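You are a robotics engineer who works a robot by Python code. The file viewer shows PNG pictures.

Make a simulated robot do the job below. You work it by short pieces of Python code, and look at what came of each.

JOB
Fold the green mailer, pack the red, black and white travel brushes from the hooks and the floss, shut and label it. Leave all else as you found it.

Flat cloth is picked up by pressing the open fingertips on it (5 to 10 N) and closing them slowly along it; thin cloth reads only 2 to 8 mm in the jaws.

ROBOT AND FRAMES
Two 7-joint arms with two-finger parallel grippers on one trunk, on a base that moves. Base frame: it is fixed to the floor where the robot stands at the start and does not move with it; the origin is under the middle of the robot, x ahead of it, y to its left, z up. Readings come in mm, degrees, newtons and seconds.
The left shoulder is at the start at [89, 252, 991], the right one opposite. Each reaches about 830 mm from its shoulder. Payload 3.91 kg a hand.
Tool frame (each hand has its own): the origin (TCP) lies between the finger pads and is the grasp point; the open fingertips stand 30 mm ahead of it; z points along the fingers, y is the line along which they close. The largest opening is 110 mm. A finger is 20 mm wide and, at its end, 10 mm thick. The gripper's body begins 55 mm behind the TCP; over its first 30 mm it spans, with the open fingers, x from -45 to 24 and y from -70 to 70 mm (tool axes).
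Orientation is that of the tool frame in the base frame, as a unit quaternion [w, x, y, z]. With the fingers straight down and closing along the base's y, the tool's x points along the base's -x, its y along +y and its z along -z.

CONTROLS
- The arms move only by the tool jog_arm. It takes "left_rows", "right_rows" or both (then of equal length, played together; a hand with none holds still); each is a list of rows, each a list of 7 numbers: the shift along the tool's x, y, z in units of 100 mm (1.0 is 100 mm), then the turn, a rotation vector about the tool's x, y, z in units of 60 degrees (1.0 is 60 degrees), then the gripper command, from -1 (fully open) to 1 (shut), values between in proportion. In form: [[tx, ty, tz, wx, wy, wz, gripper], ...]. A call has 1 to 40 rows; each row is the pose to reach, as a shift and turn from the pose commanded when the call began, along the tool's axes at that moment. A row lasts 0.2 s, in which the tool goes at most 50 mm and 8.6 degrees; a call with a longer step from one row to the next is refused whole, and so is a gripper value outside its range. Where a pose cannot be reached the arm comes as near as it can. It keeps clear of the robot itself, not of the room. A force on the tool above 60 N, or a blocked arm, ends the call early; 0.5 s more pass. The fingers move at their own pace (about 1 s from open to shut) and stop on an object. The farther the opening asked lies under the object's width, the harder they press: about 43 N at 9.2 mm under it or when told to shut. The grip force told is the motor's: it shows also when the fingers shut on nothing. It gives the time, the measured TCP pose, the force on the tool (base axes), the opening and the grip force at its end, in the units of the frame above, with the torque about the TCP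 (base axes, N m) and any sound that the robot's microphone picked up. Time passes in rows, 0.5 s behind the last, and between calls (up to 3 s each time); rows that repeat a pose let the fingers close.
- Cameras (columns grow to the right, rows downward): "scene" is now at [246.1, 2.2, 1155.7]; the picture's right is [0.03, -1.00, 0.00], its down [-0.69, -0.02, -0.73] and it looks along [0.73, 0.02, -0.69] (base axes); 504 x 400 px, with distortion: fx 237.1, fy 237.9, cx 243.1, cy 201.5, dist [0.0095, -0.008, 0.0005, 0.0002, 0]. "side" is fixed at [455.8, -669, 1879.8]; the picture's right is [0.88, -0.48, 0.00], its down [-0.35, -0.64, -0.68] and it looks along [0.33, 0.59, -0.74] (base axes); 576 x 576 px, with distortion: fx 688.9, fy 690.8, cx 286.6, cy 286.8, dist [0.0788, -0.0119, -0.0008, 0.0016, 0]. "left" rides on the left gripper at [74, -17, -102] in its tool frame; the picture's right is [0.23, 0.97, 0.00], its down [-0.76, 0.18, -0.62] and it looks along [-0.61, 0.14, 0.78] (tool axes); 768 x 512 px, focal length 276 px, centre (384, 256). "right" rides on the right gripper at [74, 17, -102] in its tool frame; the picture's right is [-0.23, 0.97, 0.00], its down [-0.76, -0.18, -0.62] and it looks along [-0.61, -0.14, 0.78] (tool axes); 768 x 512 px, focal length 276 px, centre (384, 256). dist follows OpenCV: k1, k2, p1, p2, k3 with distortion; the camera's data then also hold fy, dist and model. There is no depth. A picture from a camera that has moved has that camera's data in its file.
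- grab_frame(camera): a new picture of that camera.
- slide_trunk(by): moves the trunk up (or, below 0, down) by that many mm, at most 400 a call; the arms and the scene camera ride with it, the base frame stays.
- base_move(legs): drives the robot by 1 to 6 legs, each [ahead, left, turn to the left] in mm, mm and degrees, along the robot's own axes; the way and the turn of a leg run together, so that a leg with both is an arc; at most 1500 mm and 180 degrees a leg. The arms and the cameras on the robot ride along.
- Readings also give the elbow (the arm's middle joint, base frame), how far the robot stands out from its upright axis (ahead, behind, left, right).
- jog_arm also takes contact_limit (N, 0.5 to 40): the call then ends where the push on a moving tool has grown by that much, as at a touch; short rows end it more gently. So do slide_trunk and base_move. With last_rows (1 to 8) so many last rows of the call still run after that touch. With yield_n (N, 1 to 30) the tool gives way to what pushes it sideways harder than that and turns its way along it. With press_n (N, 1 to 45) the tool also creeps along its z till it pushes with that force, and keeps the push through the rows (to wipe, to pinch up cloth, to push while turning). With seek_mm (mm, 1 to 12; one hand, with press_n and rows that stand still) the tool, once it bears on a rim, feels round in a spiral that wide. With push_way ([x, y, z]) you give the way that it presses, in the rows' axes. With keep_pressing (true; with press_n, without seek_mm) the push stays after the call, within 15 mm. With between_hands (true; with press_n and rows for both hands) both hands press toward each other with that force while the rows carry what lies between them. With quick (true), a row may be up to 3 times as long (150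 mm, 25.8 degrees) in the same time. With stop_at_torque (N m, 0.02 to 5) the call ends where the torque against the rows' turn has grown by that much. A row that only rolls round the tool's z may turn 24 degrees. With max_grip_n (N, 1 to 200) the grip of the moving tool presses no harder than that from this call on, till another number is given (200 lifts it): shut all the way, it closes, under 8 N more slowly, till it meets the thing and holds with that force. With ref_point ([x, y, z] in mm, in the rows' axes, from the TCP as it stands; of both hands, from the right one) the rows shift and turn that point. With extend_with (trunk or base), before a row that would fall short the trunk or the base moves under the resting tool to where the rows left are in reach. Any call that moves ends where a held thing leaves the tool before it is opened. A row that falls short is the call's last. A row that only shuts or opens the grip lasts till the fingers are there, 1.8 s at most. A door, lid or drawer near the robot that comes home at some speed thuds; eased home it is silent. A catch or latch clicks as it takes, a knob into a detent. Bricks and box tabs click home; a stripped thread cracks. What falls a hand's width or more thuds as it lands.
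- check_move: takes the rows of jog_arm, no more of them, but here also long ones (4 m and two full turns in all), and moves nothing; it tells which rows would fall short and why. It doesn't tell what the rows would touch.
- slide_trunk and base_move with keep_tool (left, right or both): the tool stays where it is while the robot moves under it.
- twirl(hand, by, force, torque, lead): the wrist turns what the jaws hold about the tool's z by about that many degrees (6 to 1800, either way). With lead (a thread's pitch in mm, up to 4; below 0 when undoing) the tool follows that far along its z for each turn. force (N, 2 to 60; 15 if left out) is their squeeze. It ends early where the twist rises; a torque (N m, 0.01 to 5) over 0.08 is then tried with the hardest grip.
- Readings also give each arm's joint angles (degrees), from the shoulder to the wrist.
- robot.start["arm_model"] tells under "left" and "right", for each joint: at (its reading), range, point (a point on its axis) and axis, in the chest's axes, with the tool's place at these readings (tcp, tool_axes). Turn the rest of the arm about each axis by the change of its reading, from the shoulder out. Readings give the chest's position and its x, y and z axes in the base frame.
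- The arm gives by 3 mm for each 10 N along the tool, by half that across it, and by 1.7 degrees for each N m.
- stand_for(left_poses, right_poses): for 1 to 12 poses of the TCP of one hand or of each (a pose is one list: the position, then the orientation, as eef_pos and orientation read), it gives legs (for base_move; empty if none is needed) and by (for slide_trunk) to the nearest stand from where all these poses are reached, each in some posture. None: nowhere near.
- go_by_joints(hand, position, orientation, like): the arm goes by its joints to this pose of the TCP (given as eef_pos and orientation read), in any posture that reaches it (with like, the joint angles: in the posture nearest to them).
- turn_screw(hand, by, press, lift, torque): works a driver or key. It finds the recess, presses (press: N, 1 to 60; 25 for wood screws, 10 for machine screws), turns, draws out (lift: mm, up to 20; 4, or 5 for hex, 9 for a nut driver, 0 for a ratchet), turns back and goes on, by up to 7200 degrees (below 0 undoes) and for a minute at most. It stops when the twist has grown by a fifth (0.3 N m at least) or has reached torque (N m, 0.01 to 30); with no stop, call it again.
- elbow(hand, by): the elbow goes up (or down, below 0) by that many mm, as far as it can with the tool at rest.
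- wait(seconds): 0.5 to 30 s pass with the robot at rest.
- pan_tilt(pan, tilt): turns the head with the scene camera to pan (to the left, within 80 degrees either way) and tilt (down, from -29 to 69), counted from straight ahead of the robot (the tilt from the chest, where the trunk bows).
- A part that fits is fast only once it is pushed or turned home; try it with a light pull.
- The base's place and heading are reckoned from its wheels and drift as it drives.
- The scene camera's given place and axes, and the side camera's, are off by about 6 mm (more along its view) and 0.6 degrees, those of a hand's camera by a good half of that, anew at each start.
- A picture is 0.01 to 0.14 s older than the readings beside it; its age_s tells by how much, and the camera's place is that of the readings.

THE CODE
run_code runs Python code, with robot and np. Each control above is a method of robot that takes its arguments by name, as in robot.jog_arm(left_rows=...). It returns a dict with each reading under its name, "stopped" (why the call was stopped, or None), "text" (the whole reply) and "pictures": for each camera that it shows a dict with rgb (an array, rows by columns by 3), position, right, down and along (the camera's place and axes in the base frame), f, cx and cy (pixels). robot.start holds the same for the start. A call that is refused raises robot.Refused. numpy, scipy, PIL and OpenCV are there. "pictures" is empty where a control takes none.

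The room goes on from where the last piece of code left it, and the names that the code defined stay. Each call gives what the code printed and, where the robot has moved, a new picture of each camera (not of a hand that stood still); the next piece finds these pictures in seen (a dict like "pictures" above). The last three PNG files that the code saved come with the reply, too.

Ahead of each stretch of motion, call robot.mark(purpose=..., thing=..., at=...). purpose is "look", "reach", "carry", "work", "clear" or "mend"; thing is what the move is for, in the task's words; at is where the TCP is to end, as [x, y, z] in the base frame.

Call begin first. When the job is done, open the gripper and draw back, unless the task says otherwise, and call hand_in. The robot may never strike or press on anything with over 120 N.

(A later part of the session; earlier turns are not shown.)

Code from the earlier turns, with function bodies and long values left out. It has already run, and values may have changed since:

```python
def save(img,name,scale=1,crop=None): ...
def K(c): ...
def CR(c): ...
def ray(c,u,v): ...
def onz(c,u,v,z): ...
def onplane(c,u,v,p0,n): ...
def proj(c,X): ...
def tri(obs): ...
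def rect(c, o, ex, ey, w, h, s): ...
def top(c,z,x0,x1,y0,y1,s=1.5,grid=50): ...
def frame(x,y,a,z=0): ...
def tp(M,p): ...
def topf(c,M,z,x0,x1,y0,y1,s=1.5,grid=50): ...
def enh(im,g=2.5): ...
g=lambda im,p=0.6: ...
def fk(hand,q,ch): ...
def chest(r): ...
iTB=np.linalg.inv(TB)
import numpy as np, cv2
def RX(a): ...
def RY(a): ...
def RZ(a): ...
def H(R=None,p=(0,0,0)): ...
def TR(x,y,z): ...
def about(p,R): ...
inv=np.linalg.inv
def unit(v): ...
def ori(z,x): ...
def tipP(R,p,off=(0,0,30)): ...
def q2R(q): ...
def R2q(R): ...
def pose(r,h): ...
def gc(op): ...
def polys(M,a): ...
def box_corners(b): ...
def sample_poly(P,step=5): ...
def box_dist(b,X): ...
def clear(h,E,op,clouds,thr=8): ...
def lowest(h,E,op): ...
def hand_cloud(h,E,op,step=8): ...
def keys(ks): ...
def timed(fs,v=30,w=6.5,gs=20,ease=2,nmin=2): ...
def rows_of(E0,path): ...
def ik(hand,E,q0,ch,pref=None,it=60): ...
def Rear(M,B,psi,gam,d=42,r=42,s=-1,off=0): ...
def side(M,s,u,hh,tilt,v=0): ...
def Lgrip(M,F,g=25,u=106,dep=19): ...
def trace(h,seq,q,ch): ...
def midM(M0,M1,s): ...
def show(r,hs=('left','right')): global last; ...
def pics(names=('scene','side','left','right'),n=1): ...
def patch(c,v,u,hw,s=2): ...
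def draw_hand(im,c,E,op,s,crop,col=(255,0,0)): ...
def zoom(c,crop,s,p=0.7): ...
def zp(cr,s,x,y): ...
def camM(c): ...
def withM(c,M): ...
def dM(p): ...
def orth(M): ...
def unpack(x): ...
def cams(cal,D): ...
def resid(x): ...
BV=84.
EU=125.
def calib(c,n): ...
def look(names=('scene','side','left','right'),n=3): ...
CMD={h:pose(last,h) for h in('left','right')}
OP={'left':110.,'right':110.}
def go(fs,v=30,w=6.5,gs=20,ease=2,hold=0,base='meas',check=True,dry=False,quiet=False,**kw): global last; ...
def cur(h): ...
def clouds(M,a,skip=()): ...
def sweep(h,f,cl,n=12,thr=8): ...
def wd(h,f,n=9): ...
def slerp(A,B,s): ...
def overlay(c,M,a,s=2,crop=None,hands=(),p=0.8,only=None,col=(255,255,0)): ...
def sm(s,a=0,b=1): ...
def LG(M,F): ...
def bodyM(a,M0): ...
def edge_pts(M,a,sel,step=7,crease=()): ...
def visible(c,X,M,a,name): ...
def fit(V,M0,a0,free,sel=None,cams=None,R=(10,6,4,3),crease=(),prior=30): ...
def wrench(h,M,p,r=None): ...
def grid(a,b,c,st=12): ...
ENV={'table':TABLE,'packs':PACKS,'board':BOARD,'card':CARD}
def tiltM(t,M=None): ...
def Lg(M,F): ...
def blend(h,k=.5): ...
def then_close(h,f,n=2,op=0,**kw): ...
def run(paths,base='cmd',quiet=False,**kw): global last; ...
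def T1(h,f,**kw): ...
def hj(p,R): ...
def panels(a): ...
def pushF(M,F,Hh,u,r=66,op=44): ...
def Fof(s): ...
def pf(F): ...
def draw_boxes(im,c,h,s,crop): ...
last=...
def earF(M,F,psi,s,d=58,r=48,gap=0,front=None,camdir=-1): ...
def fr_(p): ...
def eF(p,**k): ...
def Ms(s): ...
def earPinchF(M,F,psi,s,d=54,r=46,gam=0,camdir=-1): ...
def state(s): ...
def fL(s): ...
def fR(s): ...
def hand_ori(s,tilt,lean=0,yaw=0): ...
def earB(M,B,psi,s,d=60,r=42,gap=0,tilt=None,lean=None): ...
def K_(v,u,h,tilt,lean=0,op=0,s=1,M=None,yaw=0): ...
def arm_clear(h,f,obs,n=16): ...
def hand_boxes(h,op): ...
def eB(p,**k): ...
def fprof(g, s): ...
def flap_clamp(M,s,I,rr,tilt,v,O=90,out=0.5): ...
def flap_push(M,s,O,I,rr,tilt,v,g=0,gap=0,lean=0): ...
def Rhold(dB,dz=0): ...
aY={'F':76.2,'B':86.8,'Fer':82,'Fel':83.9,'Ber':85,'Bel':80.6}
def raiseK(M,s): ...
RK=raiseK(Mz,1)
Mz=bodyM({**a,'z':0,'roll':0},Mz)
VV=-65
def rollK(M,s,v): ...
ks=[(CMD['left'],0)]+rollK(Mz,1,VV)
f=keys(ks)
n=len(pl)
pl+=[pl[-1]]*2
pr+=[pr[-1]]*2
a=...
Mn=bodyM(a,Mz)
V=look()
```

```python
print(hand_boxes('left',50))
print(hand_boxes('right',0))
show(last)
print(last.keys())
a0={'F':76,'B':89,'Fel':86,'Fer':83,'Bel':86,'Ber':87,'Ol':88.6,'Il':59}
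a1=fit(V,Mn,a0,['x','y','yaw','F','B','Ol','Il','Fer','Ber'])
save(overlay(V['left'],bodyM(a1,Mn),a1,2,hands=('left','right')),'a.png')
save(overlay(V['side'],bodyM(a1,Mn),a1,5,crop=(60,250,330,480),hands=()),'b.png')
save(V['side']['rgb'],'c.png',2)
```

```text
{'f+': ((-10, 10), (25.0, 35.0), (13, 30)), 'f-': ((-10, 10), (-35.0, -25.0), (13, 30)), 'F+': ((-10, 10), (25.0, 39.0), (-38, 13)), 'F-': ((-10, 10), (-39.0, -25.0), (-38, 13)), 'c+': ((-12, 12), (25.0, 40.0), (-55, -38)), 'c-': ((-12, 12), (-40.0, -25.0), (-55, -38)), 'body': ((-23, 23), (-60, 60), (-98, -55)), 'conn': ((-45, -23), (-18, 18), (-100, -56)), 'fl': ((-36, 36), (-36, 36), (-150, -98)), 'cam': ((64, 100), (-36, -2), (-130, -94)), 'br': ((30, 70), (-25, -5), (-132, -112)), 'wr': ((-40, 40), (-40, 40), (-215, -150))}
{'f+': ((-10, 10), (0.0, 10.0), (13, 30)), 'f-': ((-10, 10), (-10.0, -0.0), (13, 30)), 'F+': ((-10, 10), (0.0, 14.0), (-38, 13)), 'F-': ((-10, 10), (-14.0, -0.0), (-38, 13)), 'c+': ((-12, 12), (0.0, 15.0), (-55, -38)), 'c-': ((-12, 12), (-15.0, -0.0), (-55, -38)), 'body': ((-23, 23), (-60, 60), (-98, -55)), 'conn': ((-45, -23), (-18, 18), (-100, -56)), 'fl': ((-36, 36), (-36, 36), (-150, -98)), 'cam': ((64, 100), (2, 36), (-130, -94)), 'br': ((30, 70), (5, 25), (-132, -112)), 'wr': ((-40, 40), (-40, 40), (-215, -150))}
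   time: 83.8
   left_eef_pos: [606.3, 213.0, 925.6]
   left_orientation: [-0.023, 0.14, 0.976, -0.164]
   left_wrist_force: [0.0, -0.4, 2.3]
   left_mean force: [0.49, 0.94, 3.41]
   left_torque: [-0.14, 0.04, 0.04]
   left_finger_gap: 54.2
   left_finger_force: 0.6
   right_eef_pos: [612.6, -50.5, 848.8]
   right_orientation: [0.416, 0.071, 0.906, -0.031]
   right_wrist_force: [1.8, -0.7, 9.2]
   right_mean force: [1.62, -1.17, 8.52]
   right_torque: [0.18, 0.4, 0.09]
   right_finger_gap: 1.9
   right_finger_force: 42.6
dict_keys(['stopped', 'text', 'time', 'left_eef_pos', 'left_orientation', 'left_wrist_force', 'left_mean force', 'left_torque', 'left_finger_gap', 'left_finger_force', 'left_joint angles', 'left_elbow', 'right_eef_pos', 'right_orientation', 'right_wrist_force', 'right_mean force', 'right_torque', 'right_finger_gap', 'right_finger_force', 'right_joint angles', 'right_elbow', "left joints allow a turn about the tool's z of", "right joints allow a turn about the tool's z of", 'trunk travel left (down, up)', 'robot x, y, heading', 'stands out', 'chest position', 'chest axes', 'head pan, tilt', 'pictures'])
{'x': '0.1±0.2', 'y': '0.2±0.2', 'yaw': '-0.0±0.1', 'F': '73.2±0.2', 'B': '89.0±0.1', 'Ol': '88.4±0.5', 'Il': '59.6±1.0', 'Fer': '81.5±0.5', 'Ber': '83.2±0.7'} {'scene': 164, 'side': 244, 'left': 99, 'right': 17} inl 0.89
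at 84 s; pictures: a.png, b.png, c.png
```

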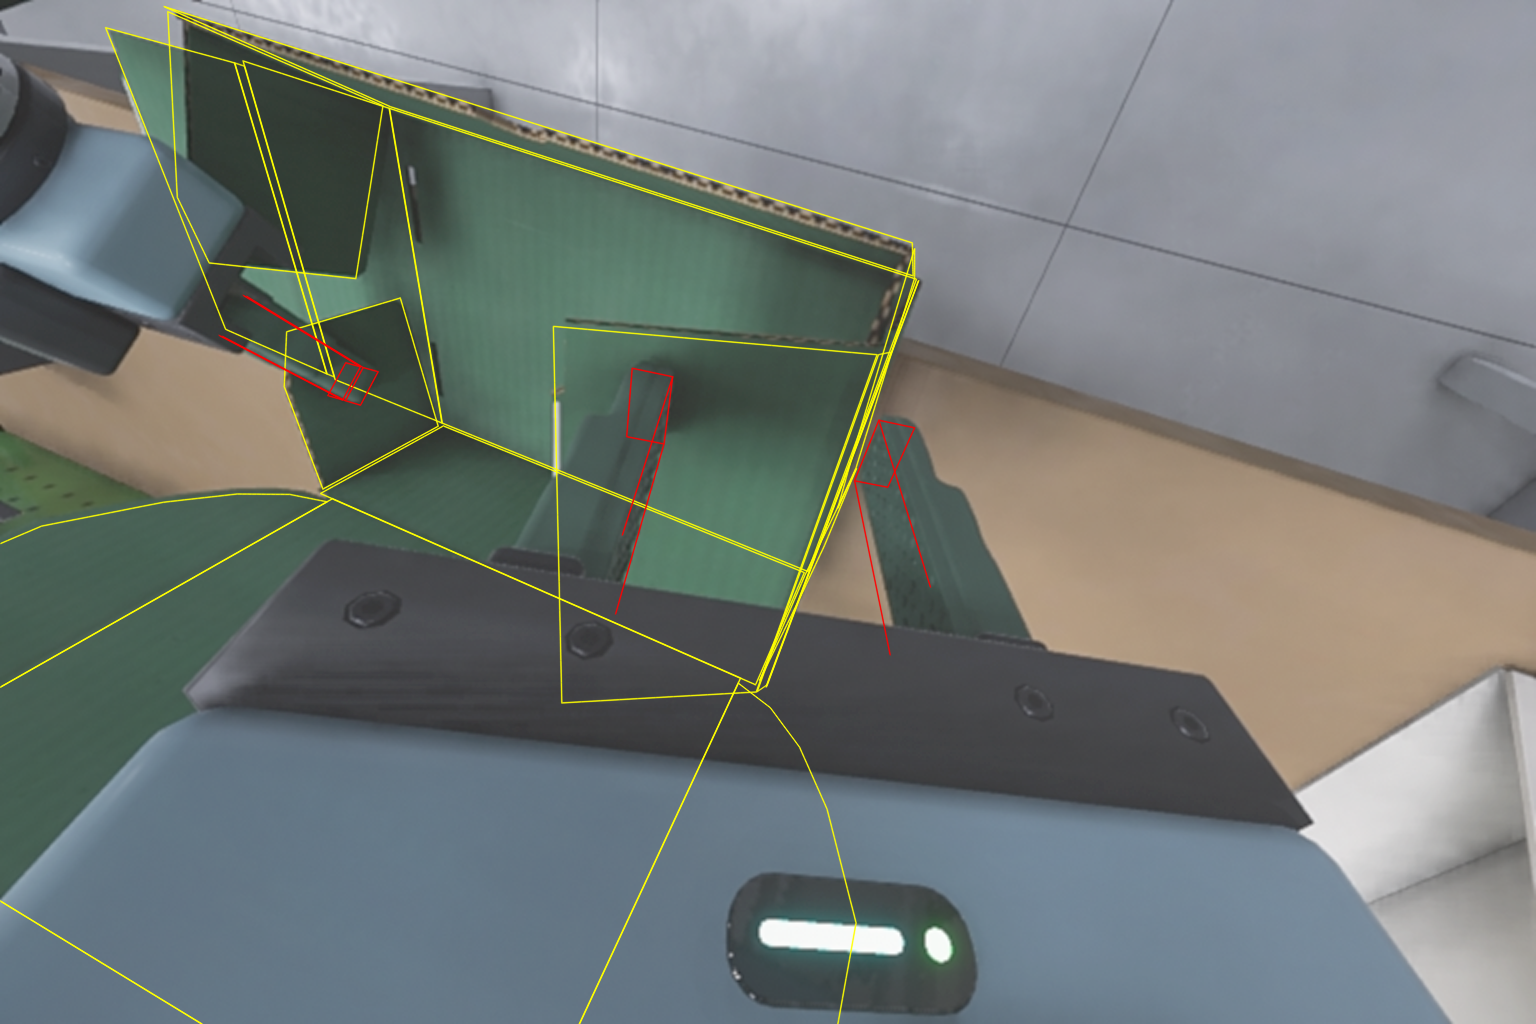

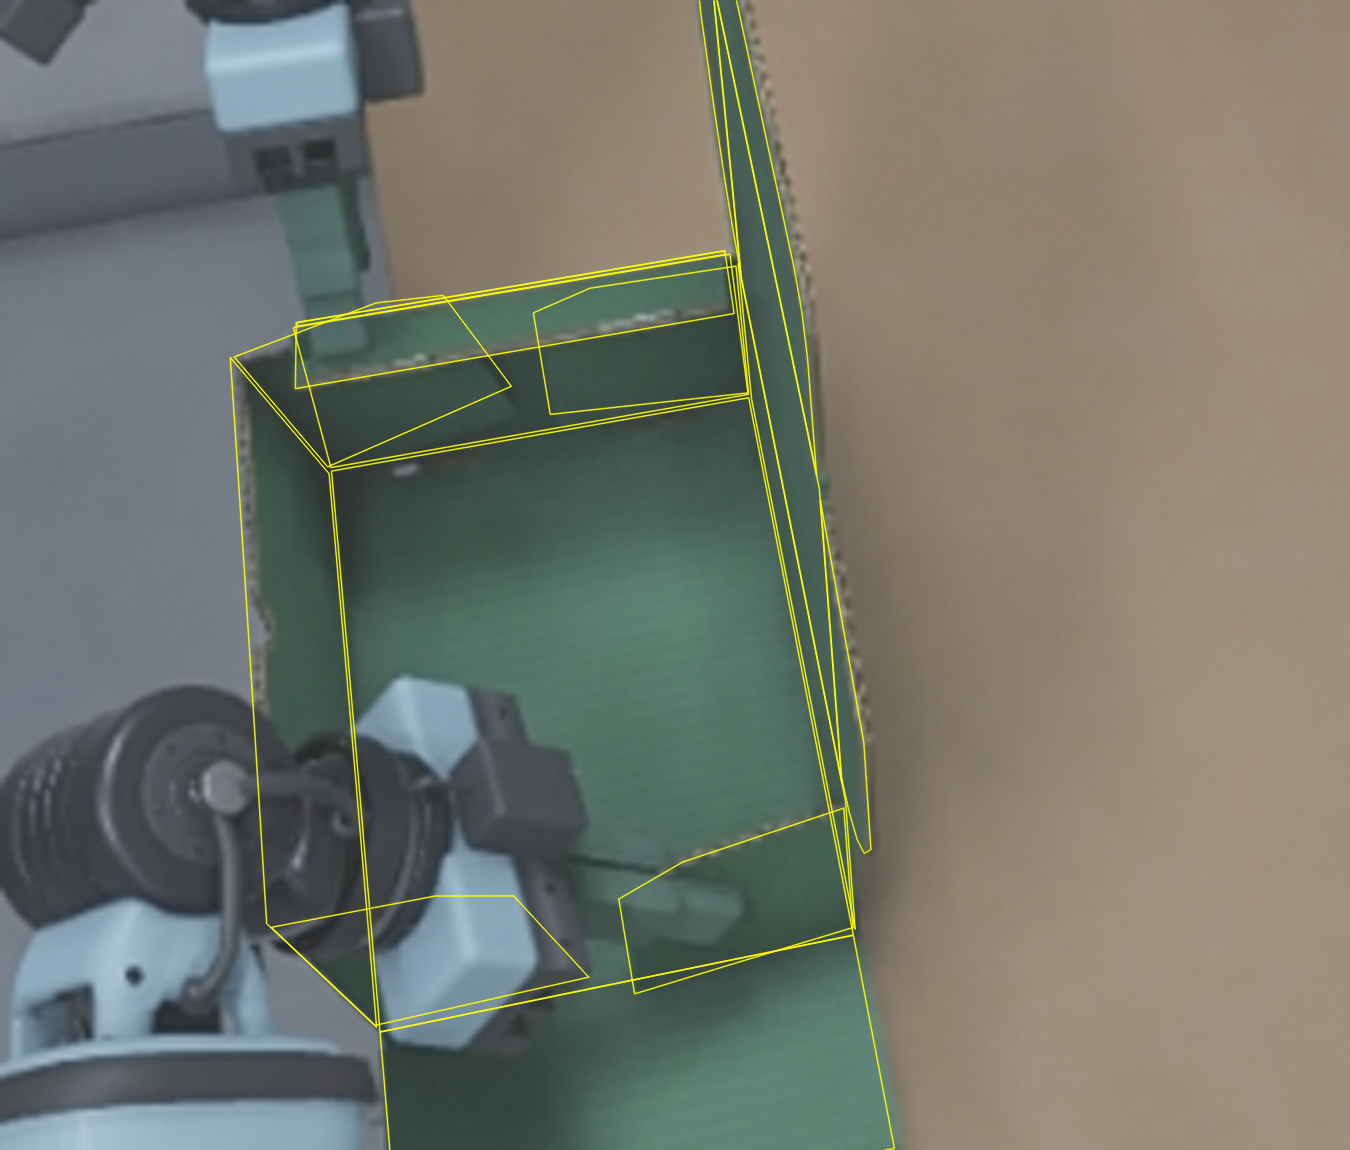

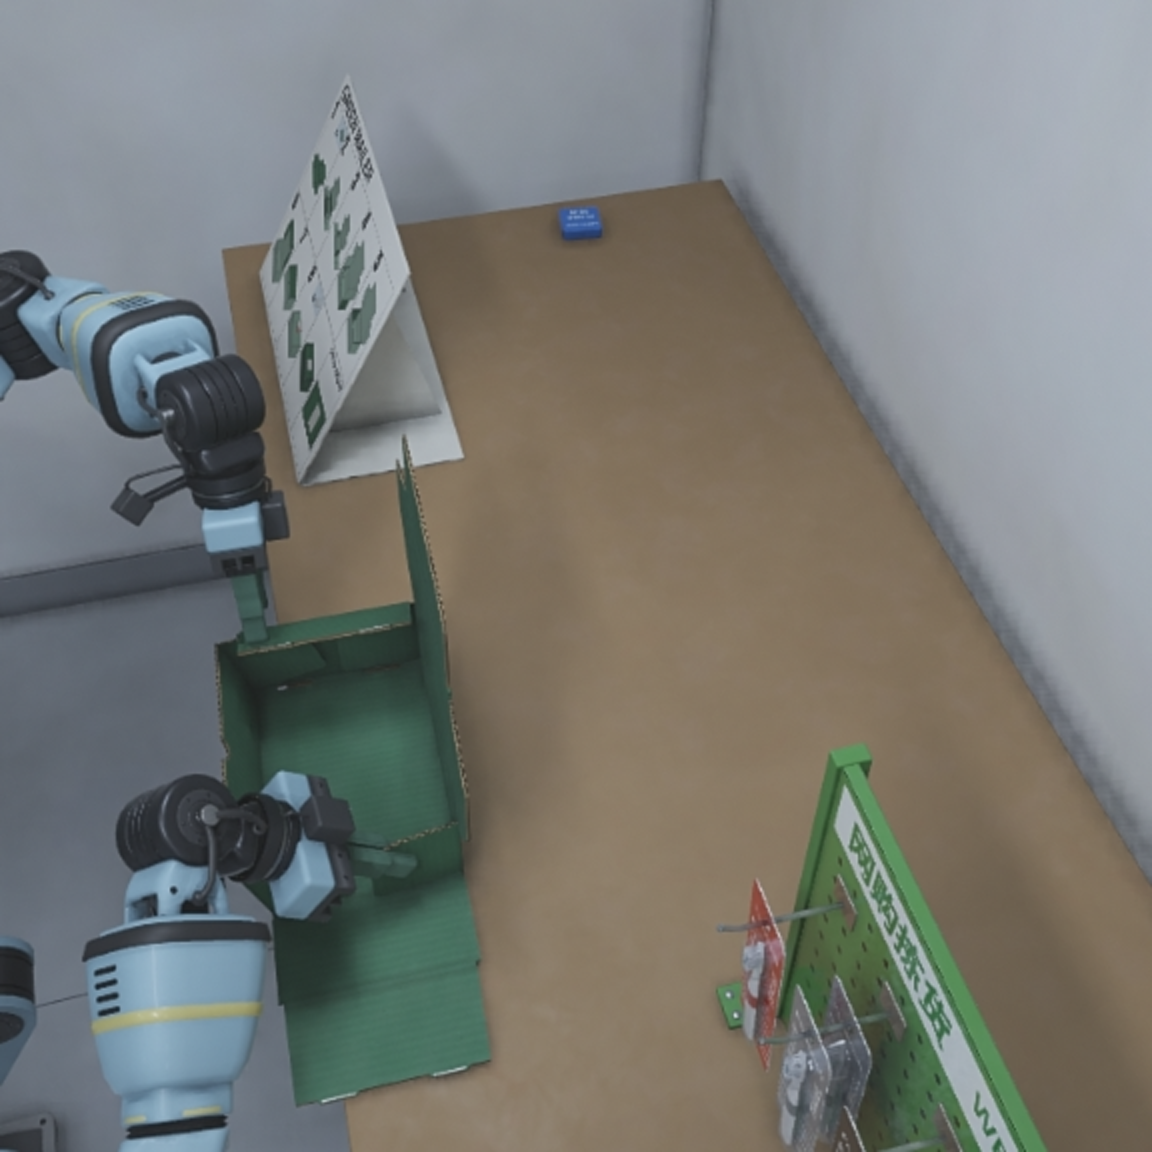

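```python
M1=bodyM(a1,Mn);print(M1[:3,3], tp(iTB,M1[:3,3]))
print(inv(M1)@CMD['left'],OP, inv(M1)@pose(last,'left'))
def rollf(M,s,v,I0,I1,rr=52):
    def f(t):
        I=I0+(I1-I0)*t
        tilt=np.interp(I,[55,80,95,150,175],[19,20,20,8,0]);out=np.interp(I,[55,80,105,180],[6,6,0.5,0.5])
        return flap_clamp(M,s,I,np.interp(I,[55,80],[53,rr]),tilt,v,O=np.interp(I,[55,105],[89,90]),out=out)
    return f
f=rollf(M1,1,-65,55,178)
for t in np.linspace(0,1,12):
    I=55+123*t;E,g=f(t);X=inv(M1)@E
    tipo=tp(X,[0,g/2,30]);tipi=tp(X,[0,-g/2,30])
    a={**a1,'F':np.interp(I,[90,180],[75,83]),'Ol':90,'Il':I}
    print(round(I),round(g,1),tipi.round(1),tipo.round(1),clear('left',E,g,clouds(M1,a),6))
print(wd('left',f))
```

```text
[633.2  82.7 781.8] [591.9 239.7 781.8]
[[ -1.    0.   -0.  -61.6]
 [  0.    0.9  -0.3 118.4]
 [  0.   -0.3  -0.9 141.9]
 [  0.    0.    0.    1. ]] {'left': 53.977976400068776, 'right': 0} [[ -1.    0.   -0.  -61.5]
 [  0.    0.9  -0.3 117.9]
 [ -0.   -0.3  -0.9 143.9]
 [  0.    0.    0.    1. ]]
55 54.0 [-65.   84.  123.4] [-65.  135.  105.8] [('f-', 'Il', 0.5)]
66 60.7 [-65.   77.8 114. ] [-65.  135.   93.8] [('f-', 'Il', 1.8)]
77 65.3 [-65.   73.6 103.8] [-65.  135.   81.6] [('f+', 'Fel', 5.6), ('f-', 'Il', 2.0)]
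89 66.0 [-65.   71.1  93.2] [-65.  133.1  70.7] [('f+', 'Fel', 4.1), ('f+', 'Ol', 5.5), ('f-', 'Il', 1.7)]
100 63.5 [-65.   70.6  82.5] [-65.  130.7  61.8] [('f+', 'Fel', 1.7), ('f+', 'Ol', 3.0), ('f-', 'Il', 1.4)]
111 59.6 [-65.   72.4  72. ] [-65.  129.5  55. ] [('f+', 'Fel', 0.8), ('F+', 'Fel', 5.2), ('f+', 'Ol', 1.8), ('f-', 'Il', 1.3)]
122 55.0 [-65.   76.2  62.2] [-65.  129.5  48.8] [('f+', 'Fel', 1.0), ('F+', 'Fel', 4.8), ('f+', 'Ol', 1.9), ('F+', 'Ol', 5.9), ('f-', 'Il', 1.3)]
133 48.7 [-65.   81.8  53.4] [-65.  129.5  43.6] [('f+', 'Fel', 1.3), ('F+', 'Fel', 4.1), ('f+', 'Ol', 1.9), ('F+', 'Ol', 5.3), ('f-', 'Il', 1.3)]
144 41.1 [-65.   88.9  45.9] [-65.  129.5  39.3] [('f+', 'Fel', 1.3), ('F+', 'Fel', 3.6), ('f+', 'Ol', 1.8), ('F+', 'Ol', 4.5), ('f-', 'Il', 1.3)]
156 32.4 [-65.   97.3  39.8] [-65.  129.5  36.3] [('f+', 'Fel', 1.1), ('F+', 'Fel', 2.9), ('f+', 'Ol', 1.9), ('F+', 'Ol', 3.6), ('f-', 'Il', 1.3)]
167 22.9 [-65.  106.6  35.6] [-65.  129.5  34.5] [('f+', 'Fel', 1.2), ('F+', 'Fel', 1.8), ('f+', 'Ol', 1.8), ('F+', 'Ol', 2.6), ('F+', 'Sl', 5.0), ('f-', 'Il', 1.3), ('F-', 'Il', 4.5)]
178 12.9 [-65.  116.6  33.2] [-65.  129.5  33.2] [('f+', 'Fel', 1.1), ('F+', 'Fel', 0.9), ('f+', 'Ol', 1.8), ('F+', 'Ol', 1.8), ('F+', 'Sl', 2.8), ('F-', 'Sl', 4.1), ('f-', 'Il', 1.3), ('F-', 'Il', 2.0)]
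[428. 424. 421. 419. 419. 419. 419. 420. 421.]
at 84 s; pictures: none, as the robot has not moved
```

```python
M1=M1.copy();M1[2,3]=780.9
f=rollf(M1,1,-65,55,135)
robot.mark(purpose='work',thing='left side wall of the mailer',at=f(1)[0][:3,3].tolist())
r=go({'left':f},v=9,w=4,gs=8,ease=1,hold=1)
show(r,('right',))
V=look()
a2=fit(V,M1,{**a1,'x':0,'y':0,'yaw':0,'Il':135,'Ol':90,'F':78},['x','y','yaw','F','B','Ol','Il'])
save(overlay(V['left'],bodyM(a2,M1),a2,2,hands=('left',),only=('F','Il','Ol','base')),'a.png')
save(zoom(V['scene'],(90,130,330,290),6),'b.png')
save(zoom(V['side'],(60,250,330,480),5),'c.png')
```

```text
left 10 rows; off target (tool) [  1.1  -9.8 -27.8] [ 2.3 -1.4  0.3] q [ 137.   45.  -90.  109.  -75.   82. -117.]
   time: 86.1
   left_eef_pos: [599.1, 204.5, 886.9]
   left_orientation: [-0.004, 0.138, 0.983, -0.119]
   left_wrist_force: [-5.2, -3.9, 55.6]
   left_torque: [-0.69, 0.22, 0.01]
   left_finger_gap: 56.8
   left_finger_force: 38.6
   time: 86.1
   right_eef_pos: [611.0, -49.5, 850.7]
   right_orientation: [0.425, 0.069, 0.902, -0.031]
   right_wrist_force: [2.4, 1.7, 7.6]
   right_torque: [0.04, -0.13, 0.21]
   right_finger_gap: 1.9
   right_finger_force: 42.7
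{'x': '-2.0±0.3', 'y': '-0.4±0.2', 'yaw': '0.4±0.1', 'F': '77.3±0.3', 'B': '90.0±0.1', 'Ol': '87.8±0.6', 'Il': '133.9±1.0'} {'scene': 107, 'side': 224, 'left': 78, 'right': 18} inl 0.84
at 88 s; pictures: scene, left, side, a.png, b.png, c.png
```

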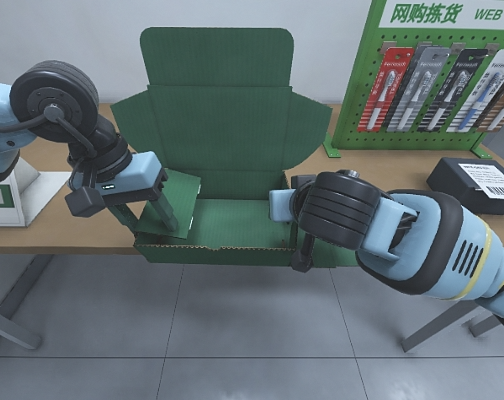

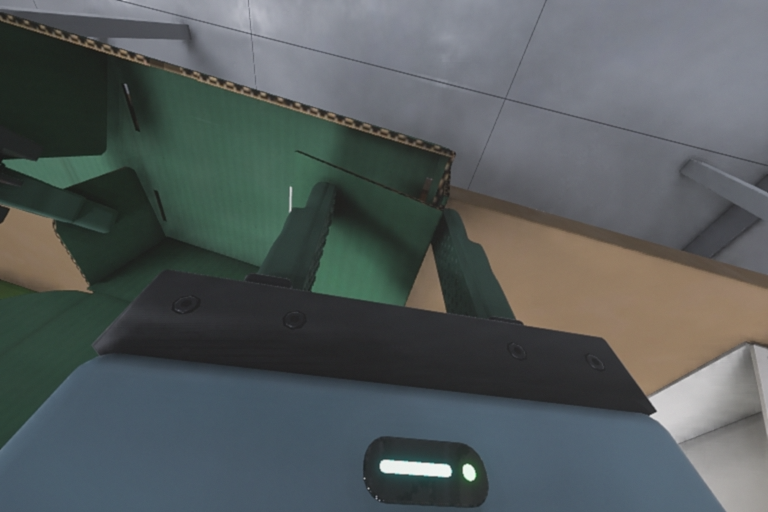

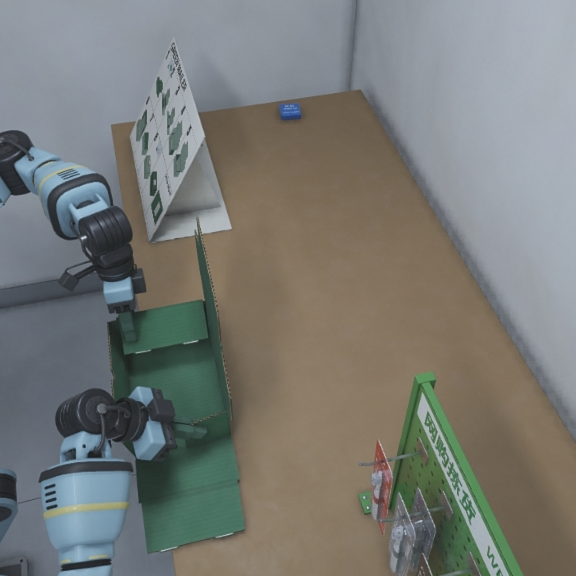

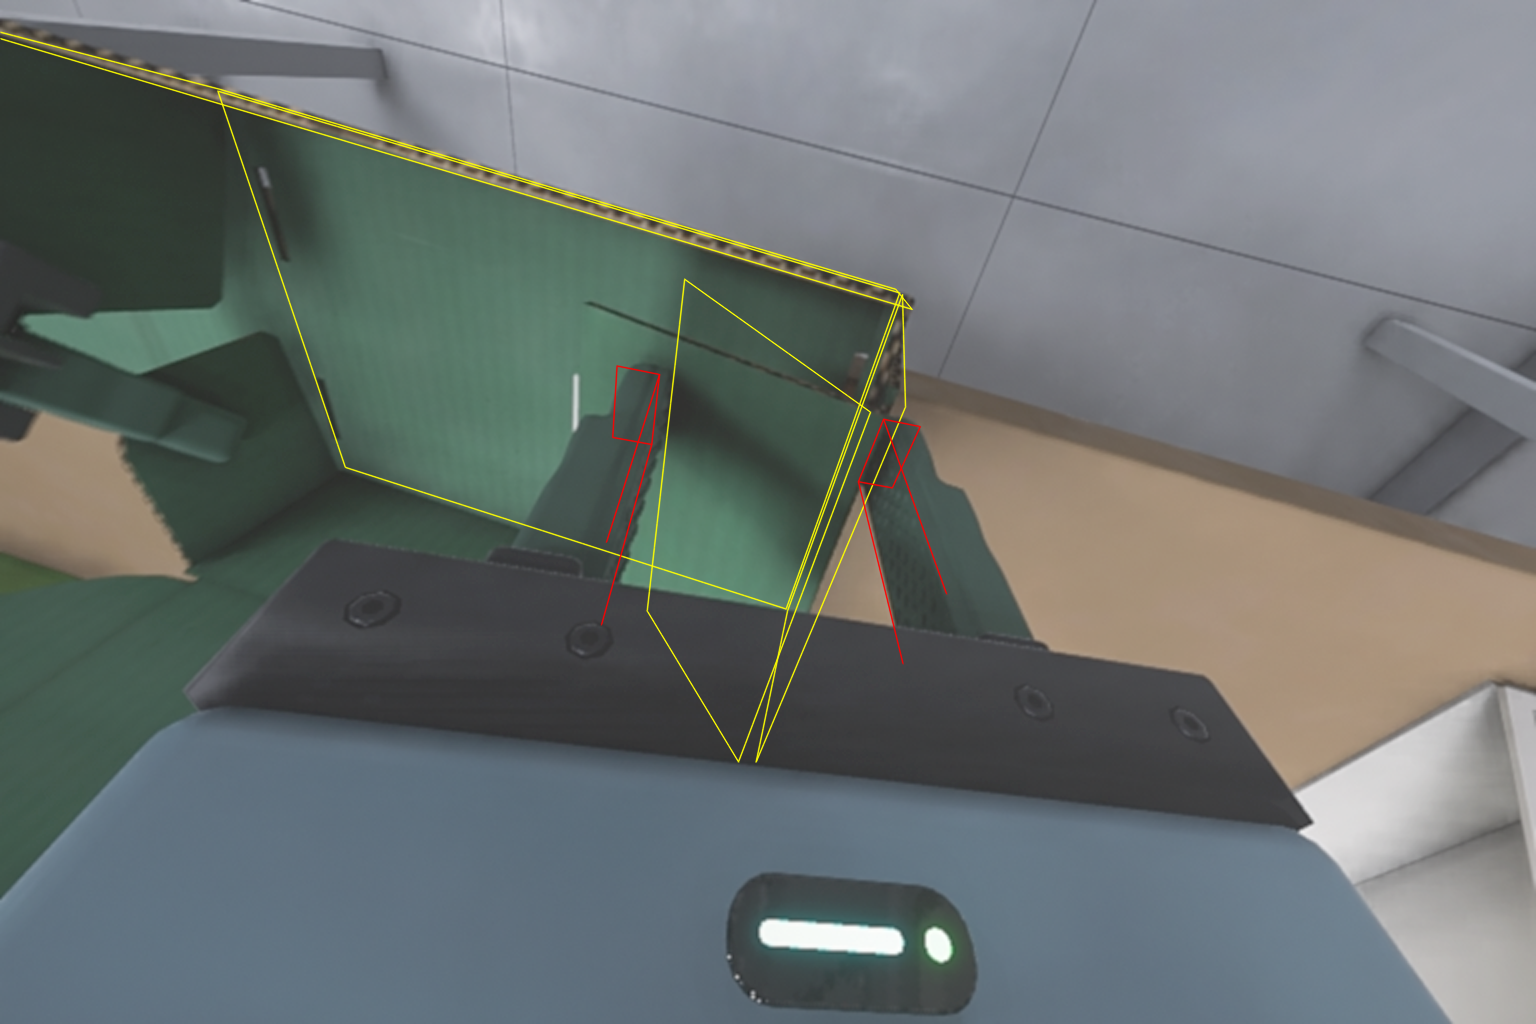

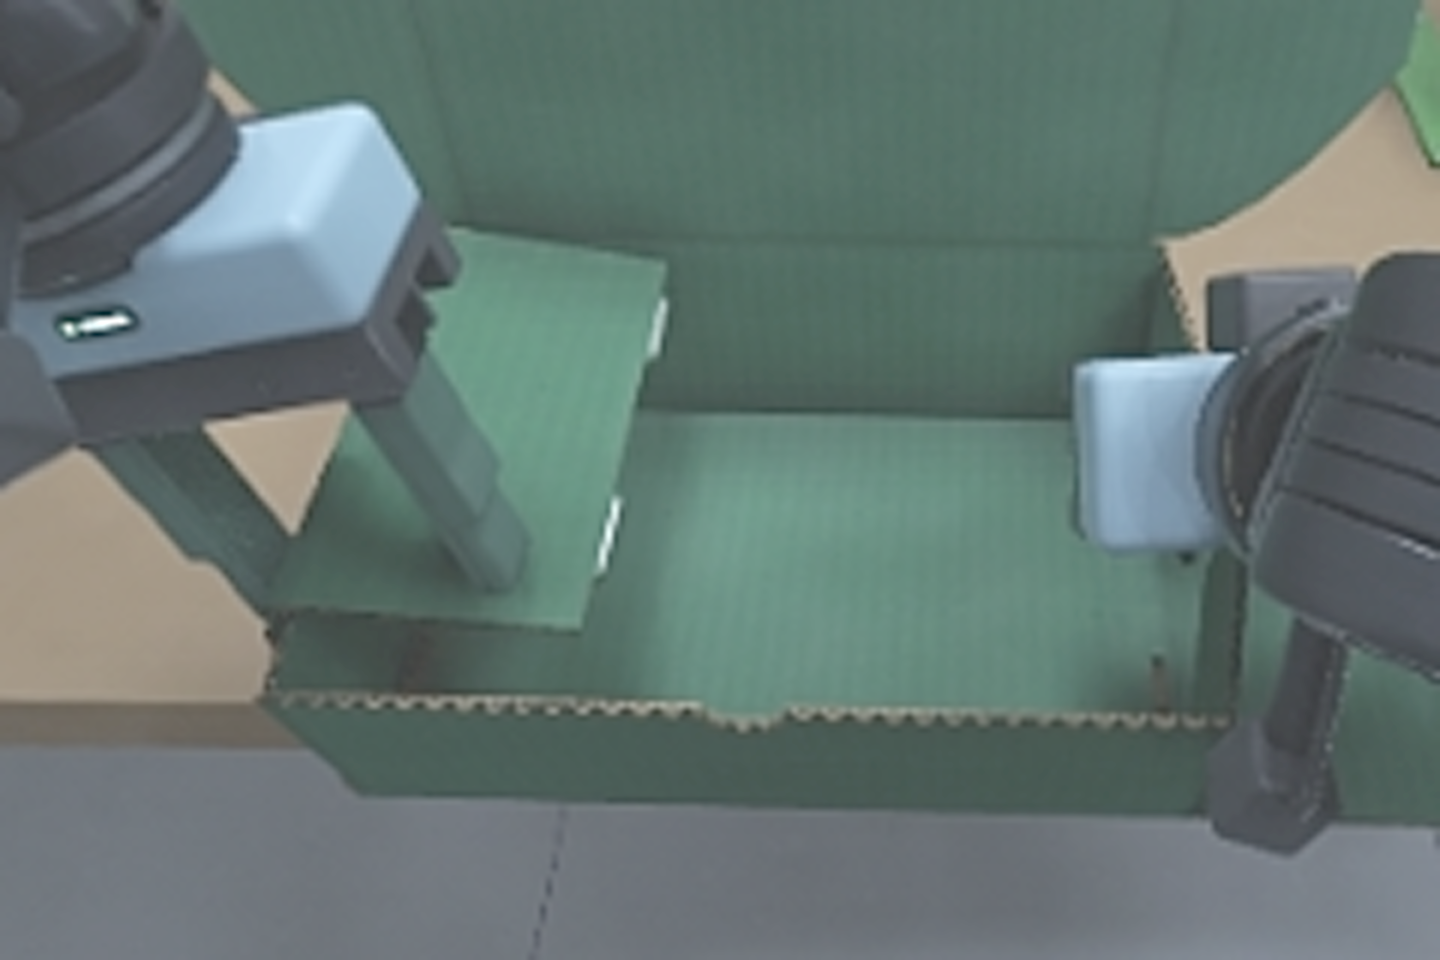

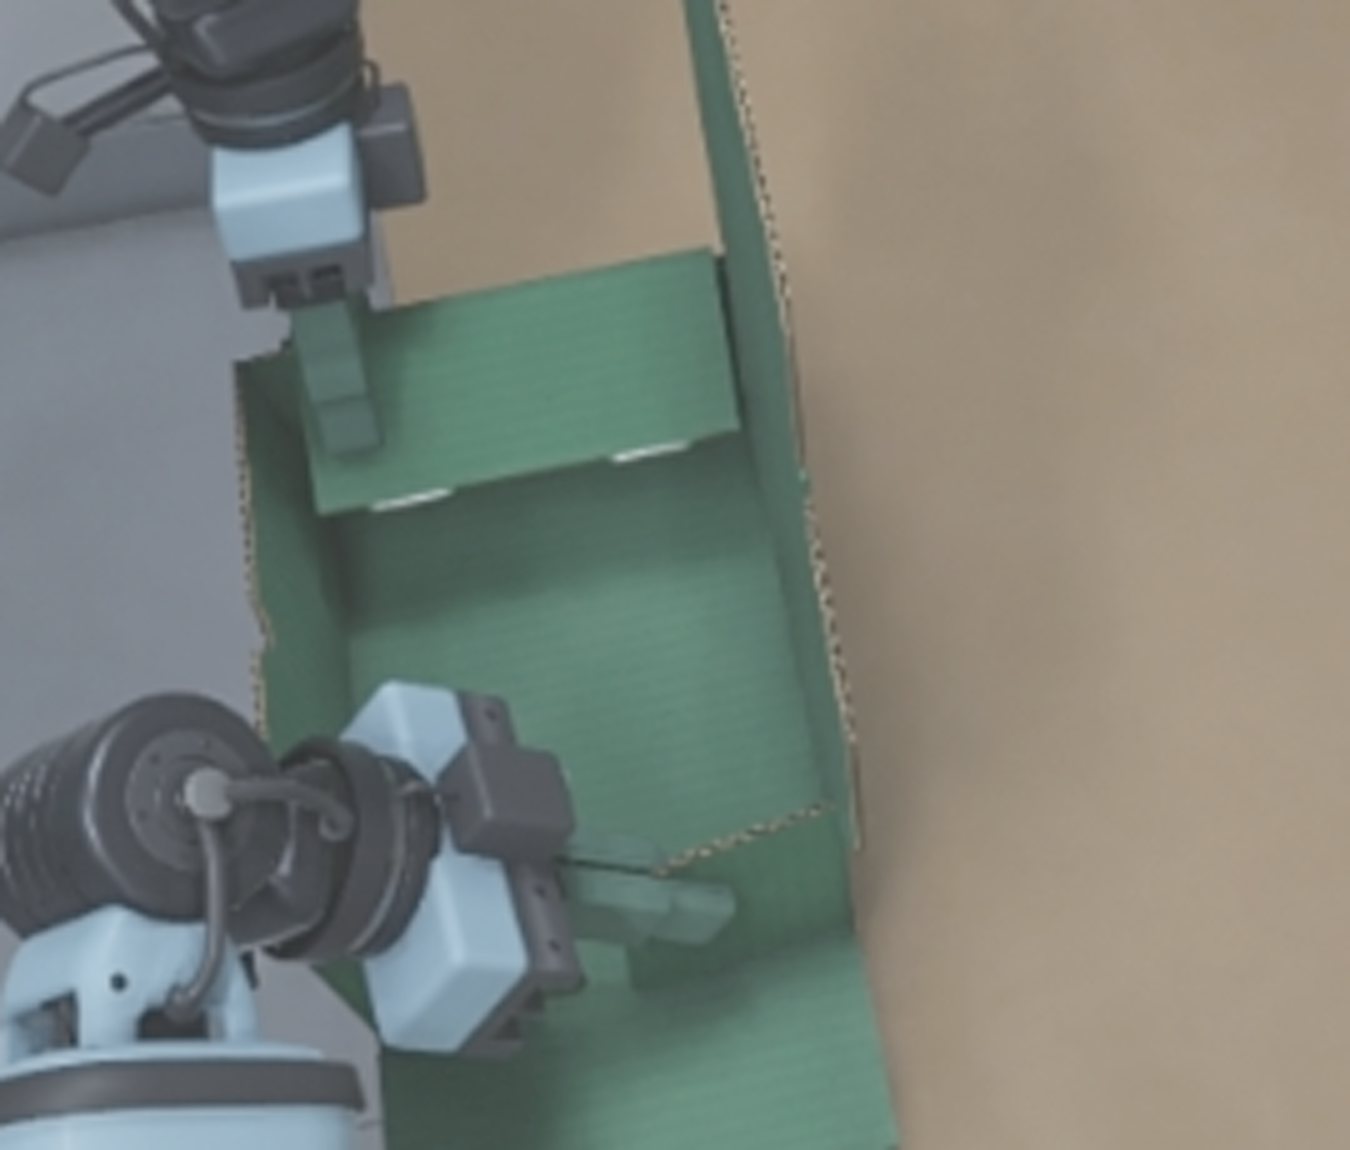

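```python
print(r['stopped']);print(r['text'][:400])
a2=fit(V,M1,{**a1,'x':-2,'y':0,'yaw':0,'Il':100,'Ol':89,'F':77,'Fel':88},['x','y','z','yaw','F','B','Ol','Il','tilt','roll'])
save(zoom(V['left'],(380,120,500,240),9,p=.55),'a.png')
save(overlay(V['left'],bodyM(a2,M1),a2,9,crop=(380,120,500,240),p=.55,only=('F','Il','Ol','Sl','Fel')),'b.png')
save(zoom(V['right'],(468,100,768,400),4,p=.55),'c.png')
M2=bodyM(a2,M1)
print(wrench('left',M2,[-65,127.7,85]),wrench('right',M2,[84,-125,1]))
print(inv(M2)@pose(last,'left'), inv(M2)@CMD['left'])
```

```text
None
time: 86.1
left_eef_pos: [599.1, 204.5, 886.9]
left_orientation: [-0.004, 0.138, 0.983, -0.119]
left_wrist_force: [-5.2, -3.9, 55.6]
left_torque: [-0.69, 0.22, 0.01]
left_finger_gap: 56.8
left_finger_force: 38.6
left_joint angles: [137.3, 45.2, -90.4, 109.0, -75.0, 81.6, -117.2]
left_elbow: [522.5, 543.8, 1040.5]
right_eef_pos: [611.0, -49.5, 850.7]
right_orientation: [0.425, 0.069, 0.902, -0.031]
{'x': '-0.8±0.3', 'y': '-2.1±0.3', 'z': '1.1±0.3', 'yaw': '0.2±0.1', 'F': '78.5±0.3', 'B': '88.5±0.2', 'Ol': '86.0±0.4', 'Il': '101.3±0.9', 'tilt': '1.7±0.2', 'roll': '-0.6±0.1'} {'scene': 151, 'side': 242, 'left': 57, 'right': 51} inl 0.88
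([-2.31, -5.78, 55.63], [-1.63, -0.21, -0.03]) ([2.08, 2.2, 7.57], [-0.118, 0.527, 0.074])
[[ -1.    0.   -0.  -61.7]
 [  0.    1.   -0.2 109. ]
 [  0.   -0.2  -1.  108.1]
 [  0.    0.    0.    1. ]] [[ -1.   -0.   -0.  -61.5]
 [  0.    1.   -0.2 113.5]
 [  0.   -0.2  -1.   78.9]
 [  0.    0.    0.    1. ]]
at 88 s; pictures: a.png, b.png, c.png
```

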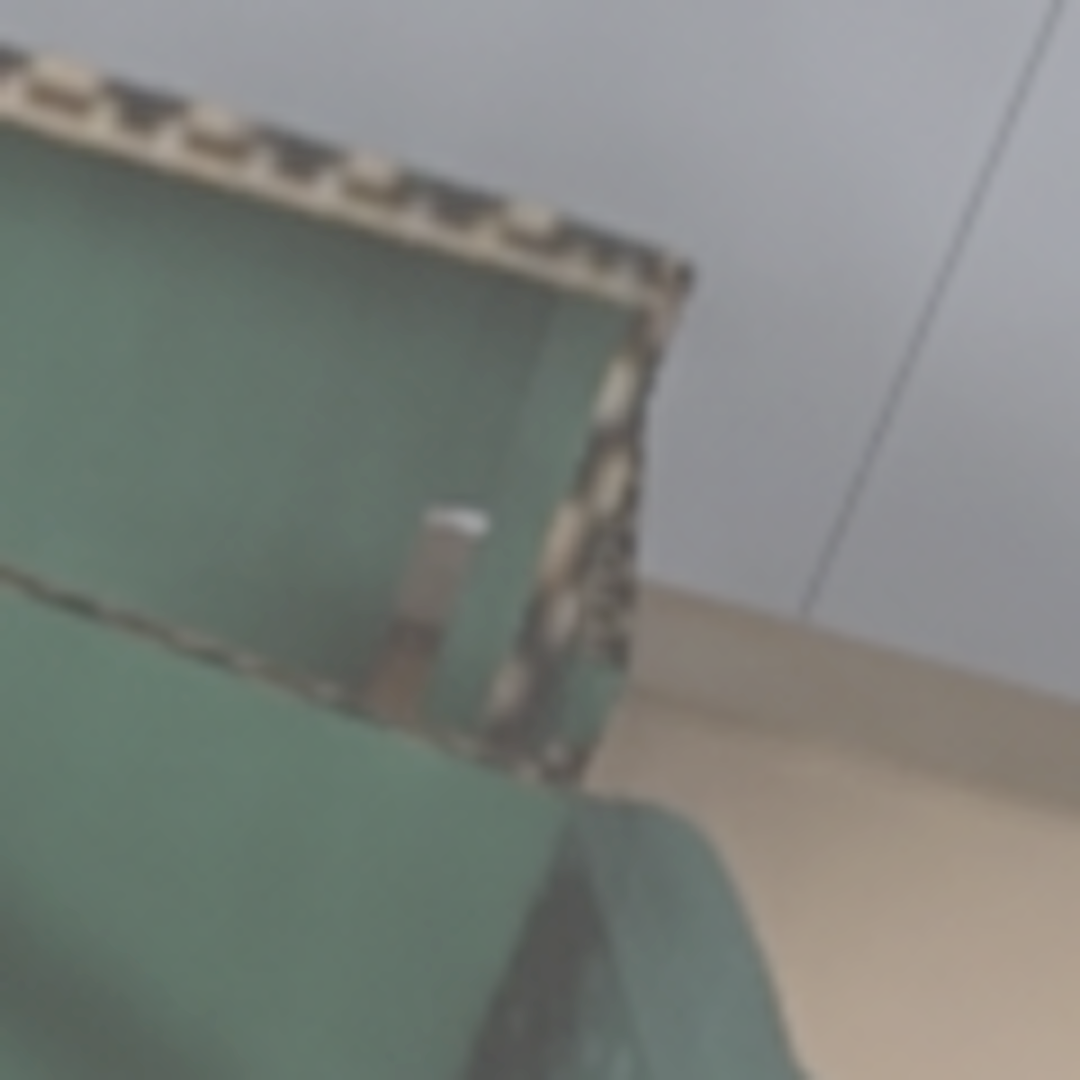

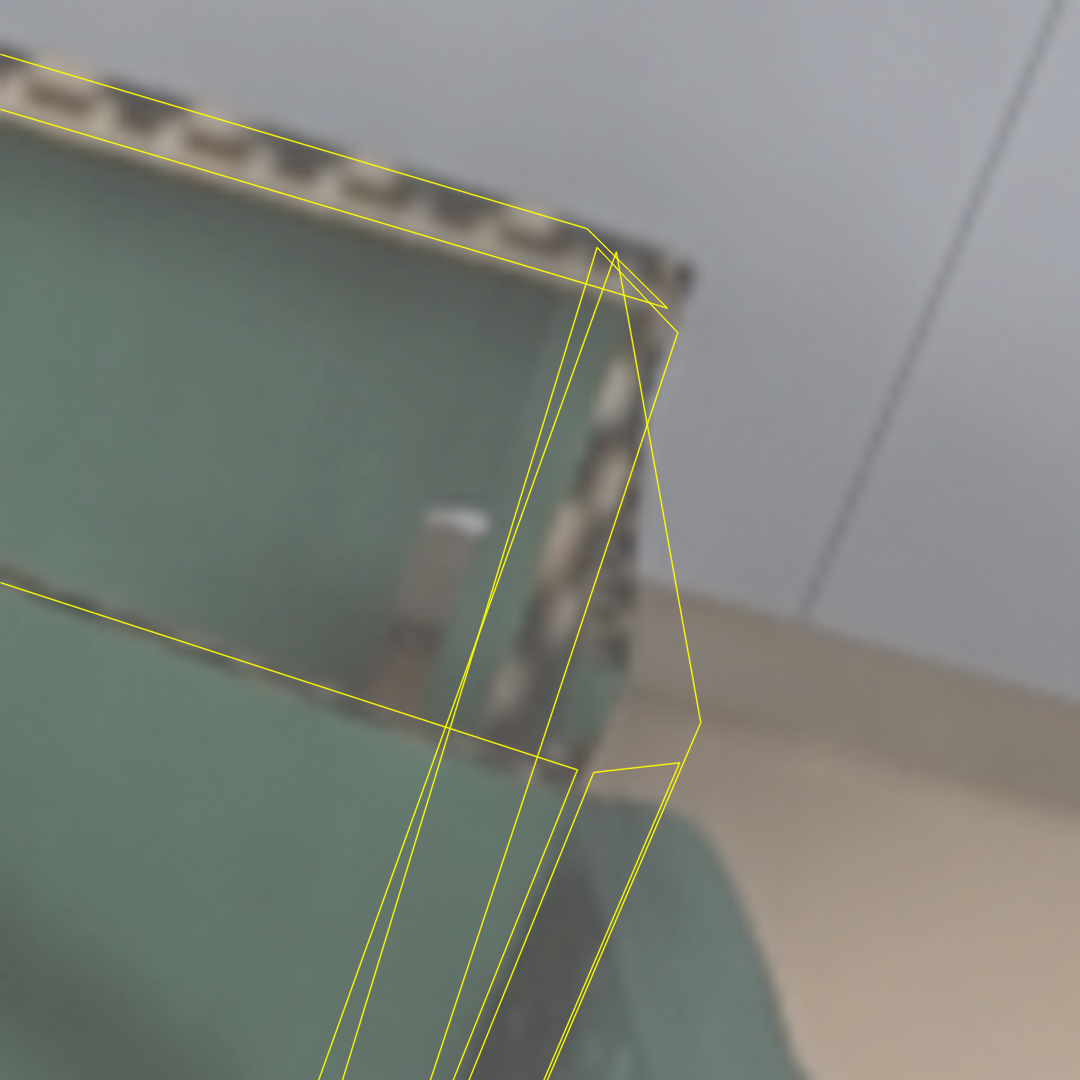

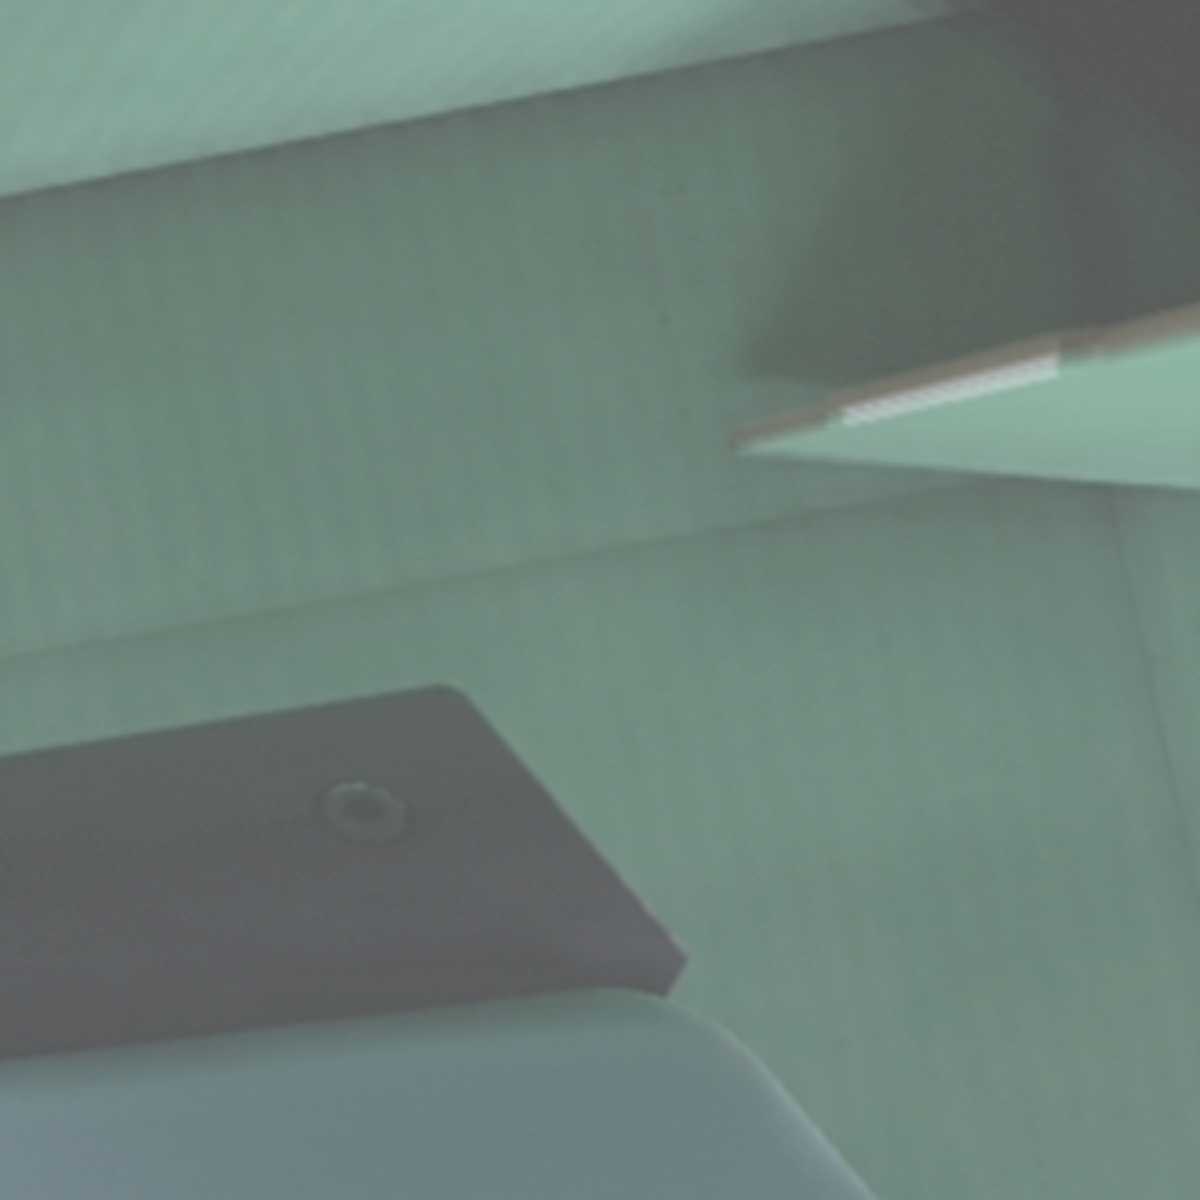

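```python
print(last["left joints allow a turn about the tool's z of"])
Mc=M1@TR(-1,-1,0)
def byInner(M,Pi,tilt,beta,g,s=1):
    R=hand_ori(s,tilt,0,s*beta)
    return M@H(R,np.array(Pi)-R@np.array([-10,-s*g/2,30])),g
X=inv(Mc)@pose(last,'left');print(tp(X,[-10,-28.4,30]),tp(X,[0,28.4,30]))
Pi=np.array([-54.5,74.5,88.5])
def sw(t):
    return byInner(Mc,Pi,16,np.interp(t,[0,.2,1],[0,2,39]),np.interp(t,[0,.55,1],[58,80,81]))
aa={**a2,'F':75,'Ol':88,'Il':95,'Fel':90,'B':89}
for t in np.linspace(0,1,9):
    E,g=sw(t);X=inv(Mc)@E;print(tp(X,[0,g/2,30]).round(1),clear('left',E,g,clouds(Mc,aa),9))
f0=keys([(CMD['left'],OP['left']),sw(0)])
pth=T1('left',f0,v=14,w=4,gs=8,ease=1)+T1('left',sw,v=8,w=4.5,gs=4,ease=1)
print(len(pth),robot.check_move(left_rows=rows_of(CMD['left'],pth))['text'][:200])
print(arm_clear('left',sw,ENV) if isinstance(ENV,dict) else type(ENV))
```

```text
[50.0, -300.0]
[-54.5  74.1  83.8] [-64.2 129.4  70.3]
[-64.5 130.3  72.5] [('f+', 'Fel', 4.3), ('F+', 'Fel', 8.9), ('f+', 'Ol', 0.3), ('F+', 'Ol', 5.8), ('f+', 'Sl', 3.5), ('F+', 'Sl', 5.6), ('f-', 'Il', 1.1)]
[-65.8 134.8  71.1] [('f+', 'Fel', 8.7), ('f+', 'Ol', 4.7), ('f+', 'Sl', 8.1), ('f-', 'Il', 1.0)]
[-69.4 138.9  69.8] [('f+', 'Ol', 8.2), ('f-', 'Il', 1.1)]
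[-76.6 141.8  68.4] [('f-', 'Il', 1.6)]
[-84.6 143.9  67. ] [('f-', 'Il', 1.6)]
[-92.2 142.4  66.4] [('f-', 'Il', 1.3)]
[-99.  138.5  66.3] [('f-', 'Il', 1.3)]
[-105.4  133.9   66.2] [('f+', 'Fel', 8.7), ('f-', 'Il', 1.3)]
[-111.3  128.7   66.2] [('f+', 'F', 8.4), ('f+', 'Fel', 8.2), ('f-', 'Il', 1.3)]
16 every row is in reach
{}
at 90 s; pictures: scene, left, side
```

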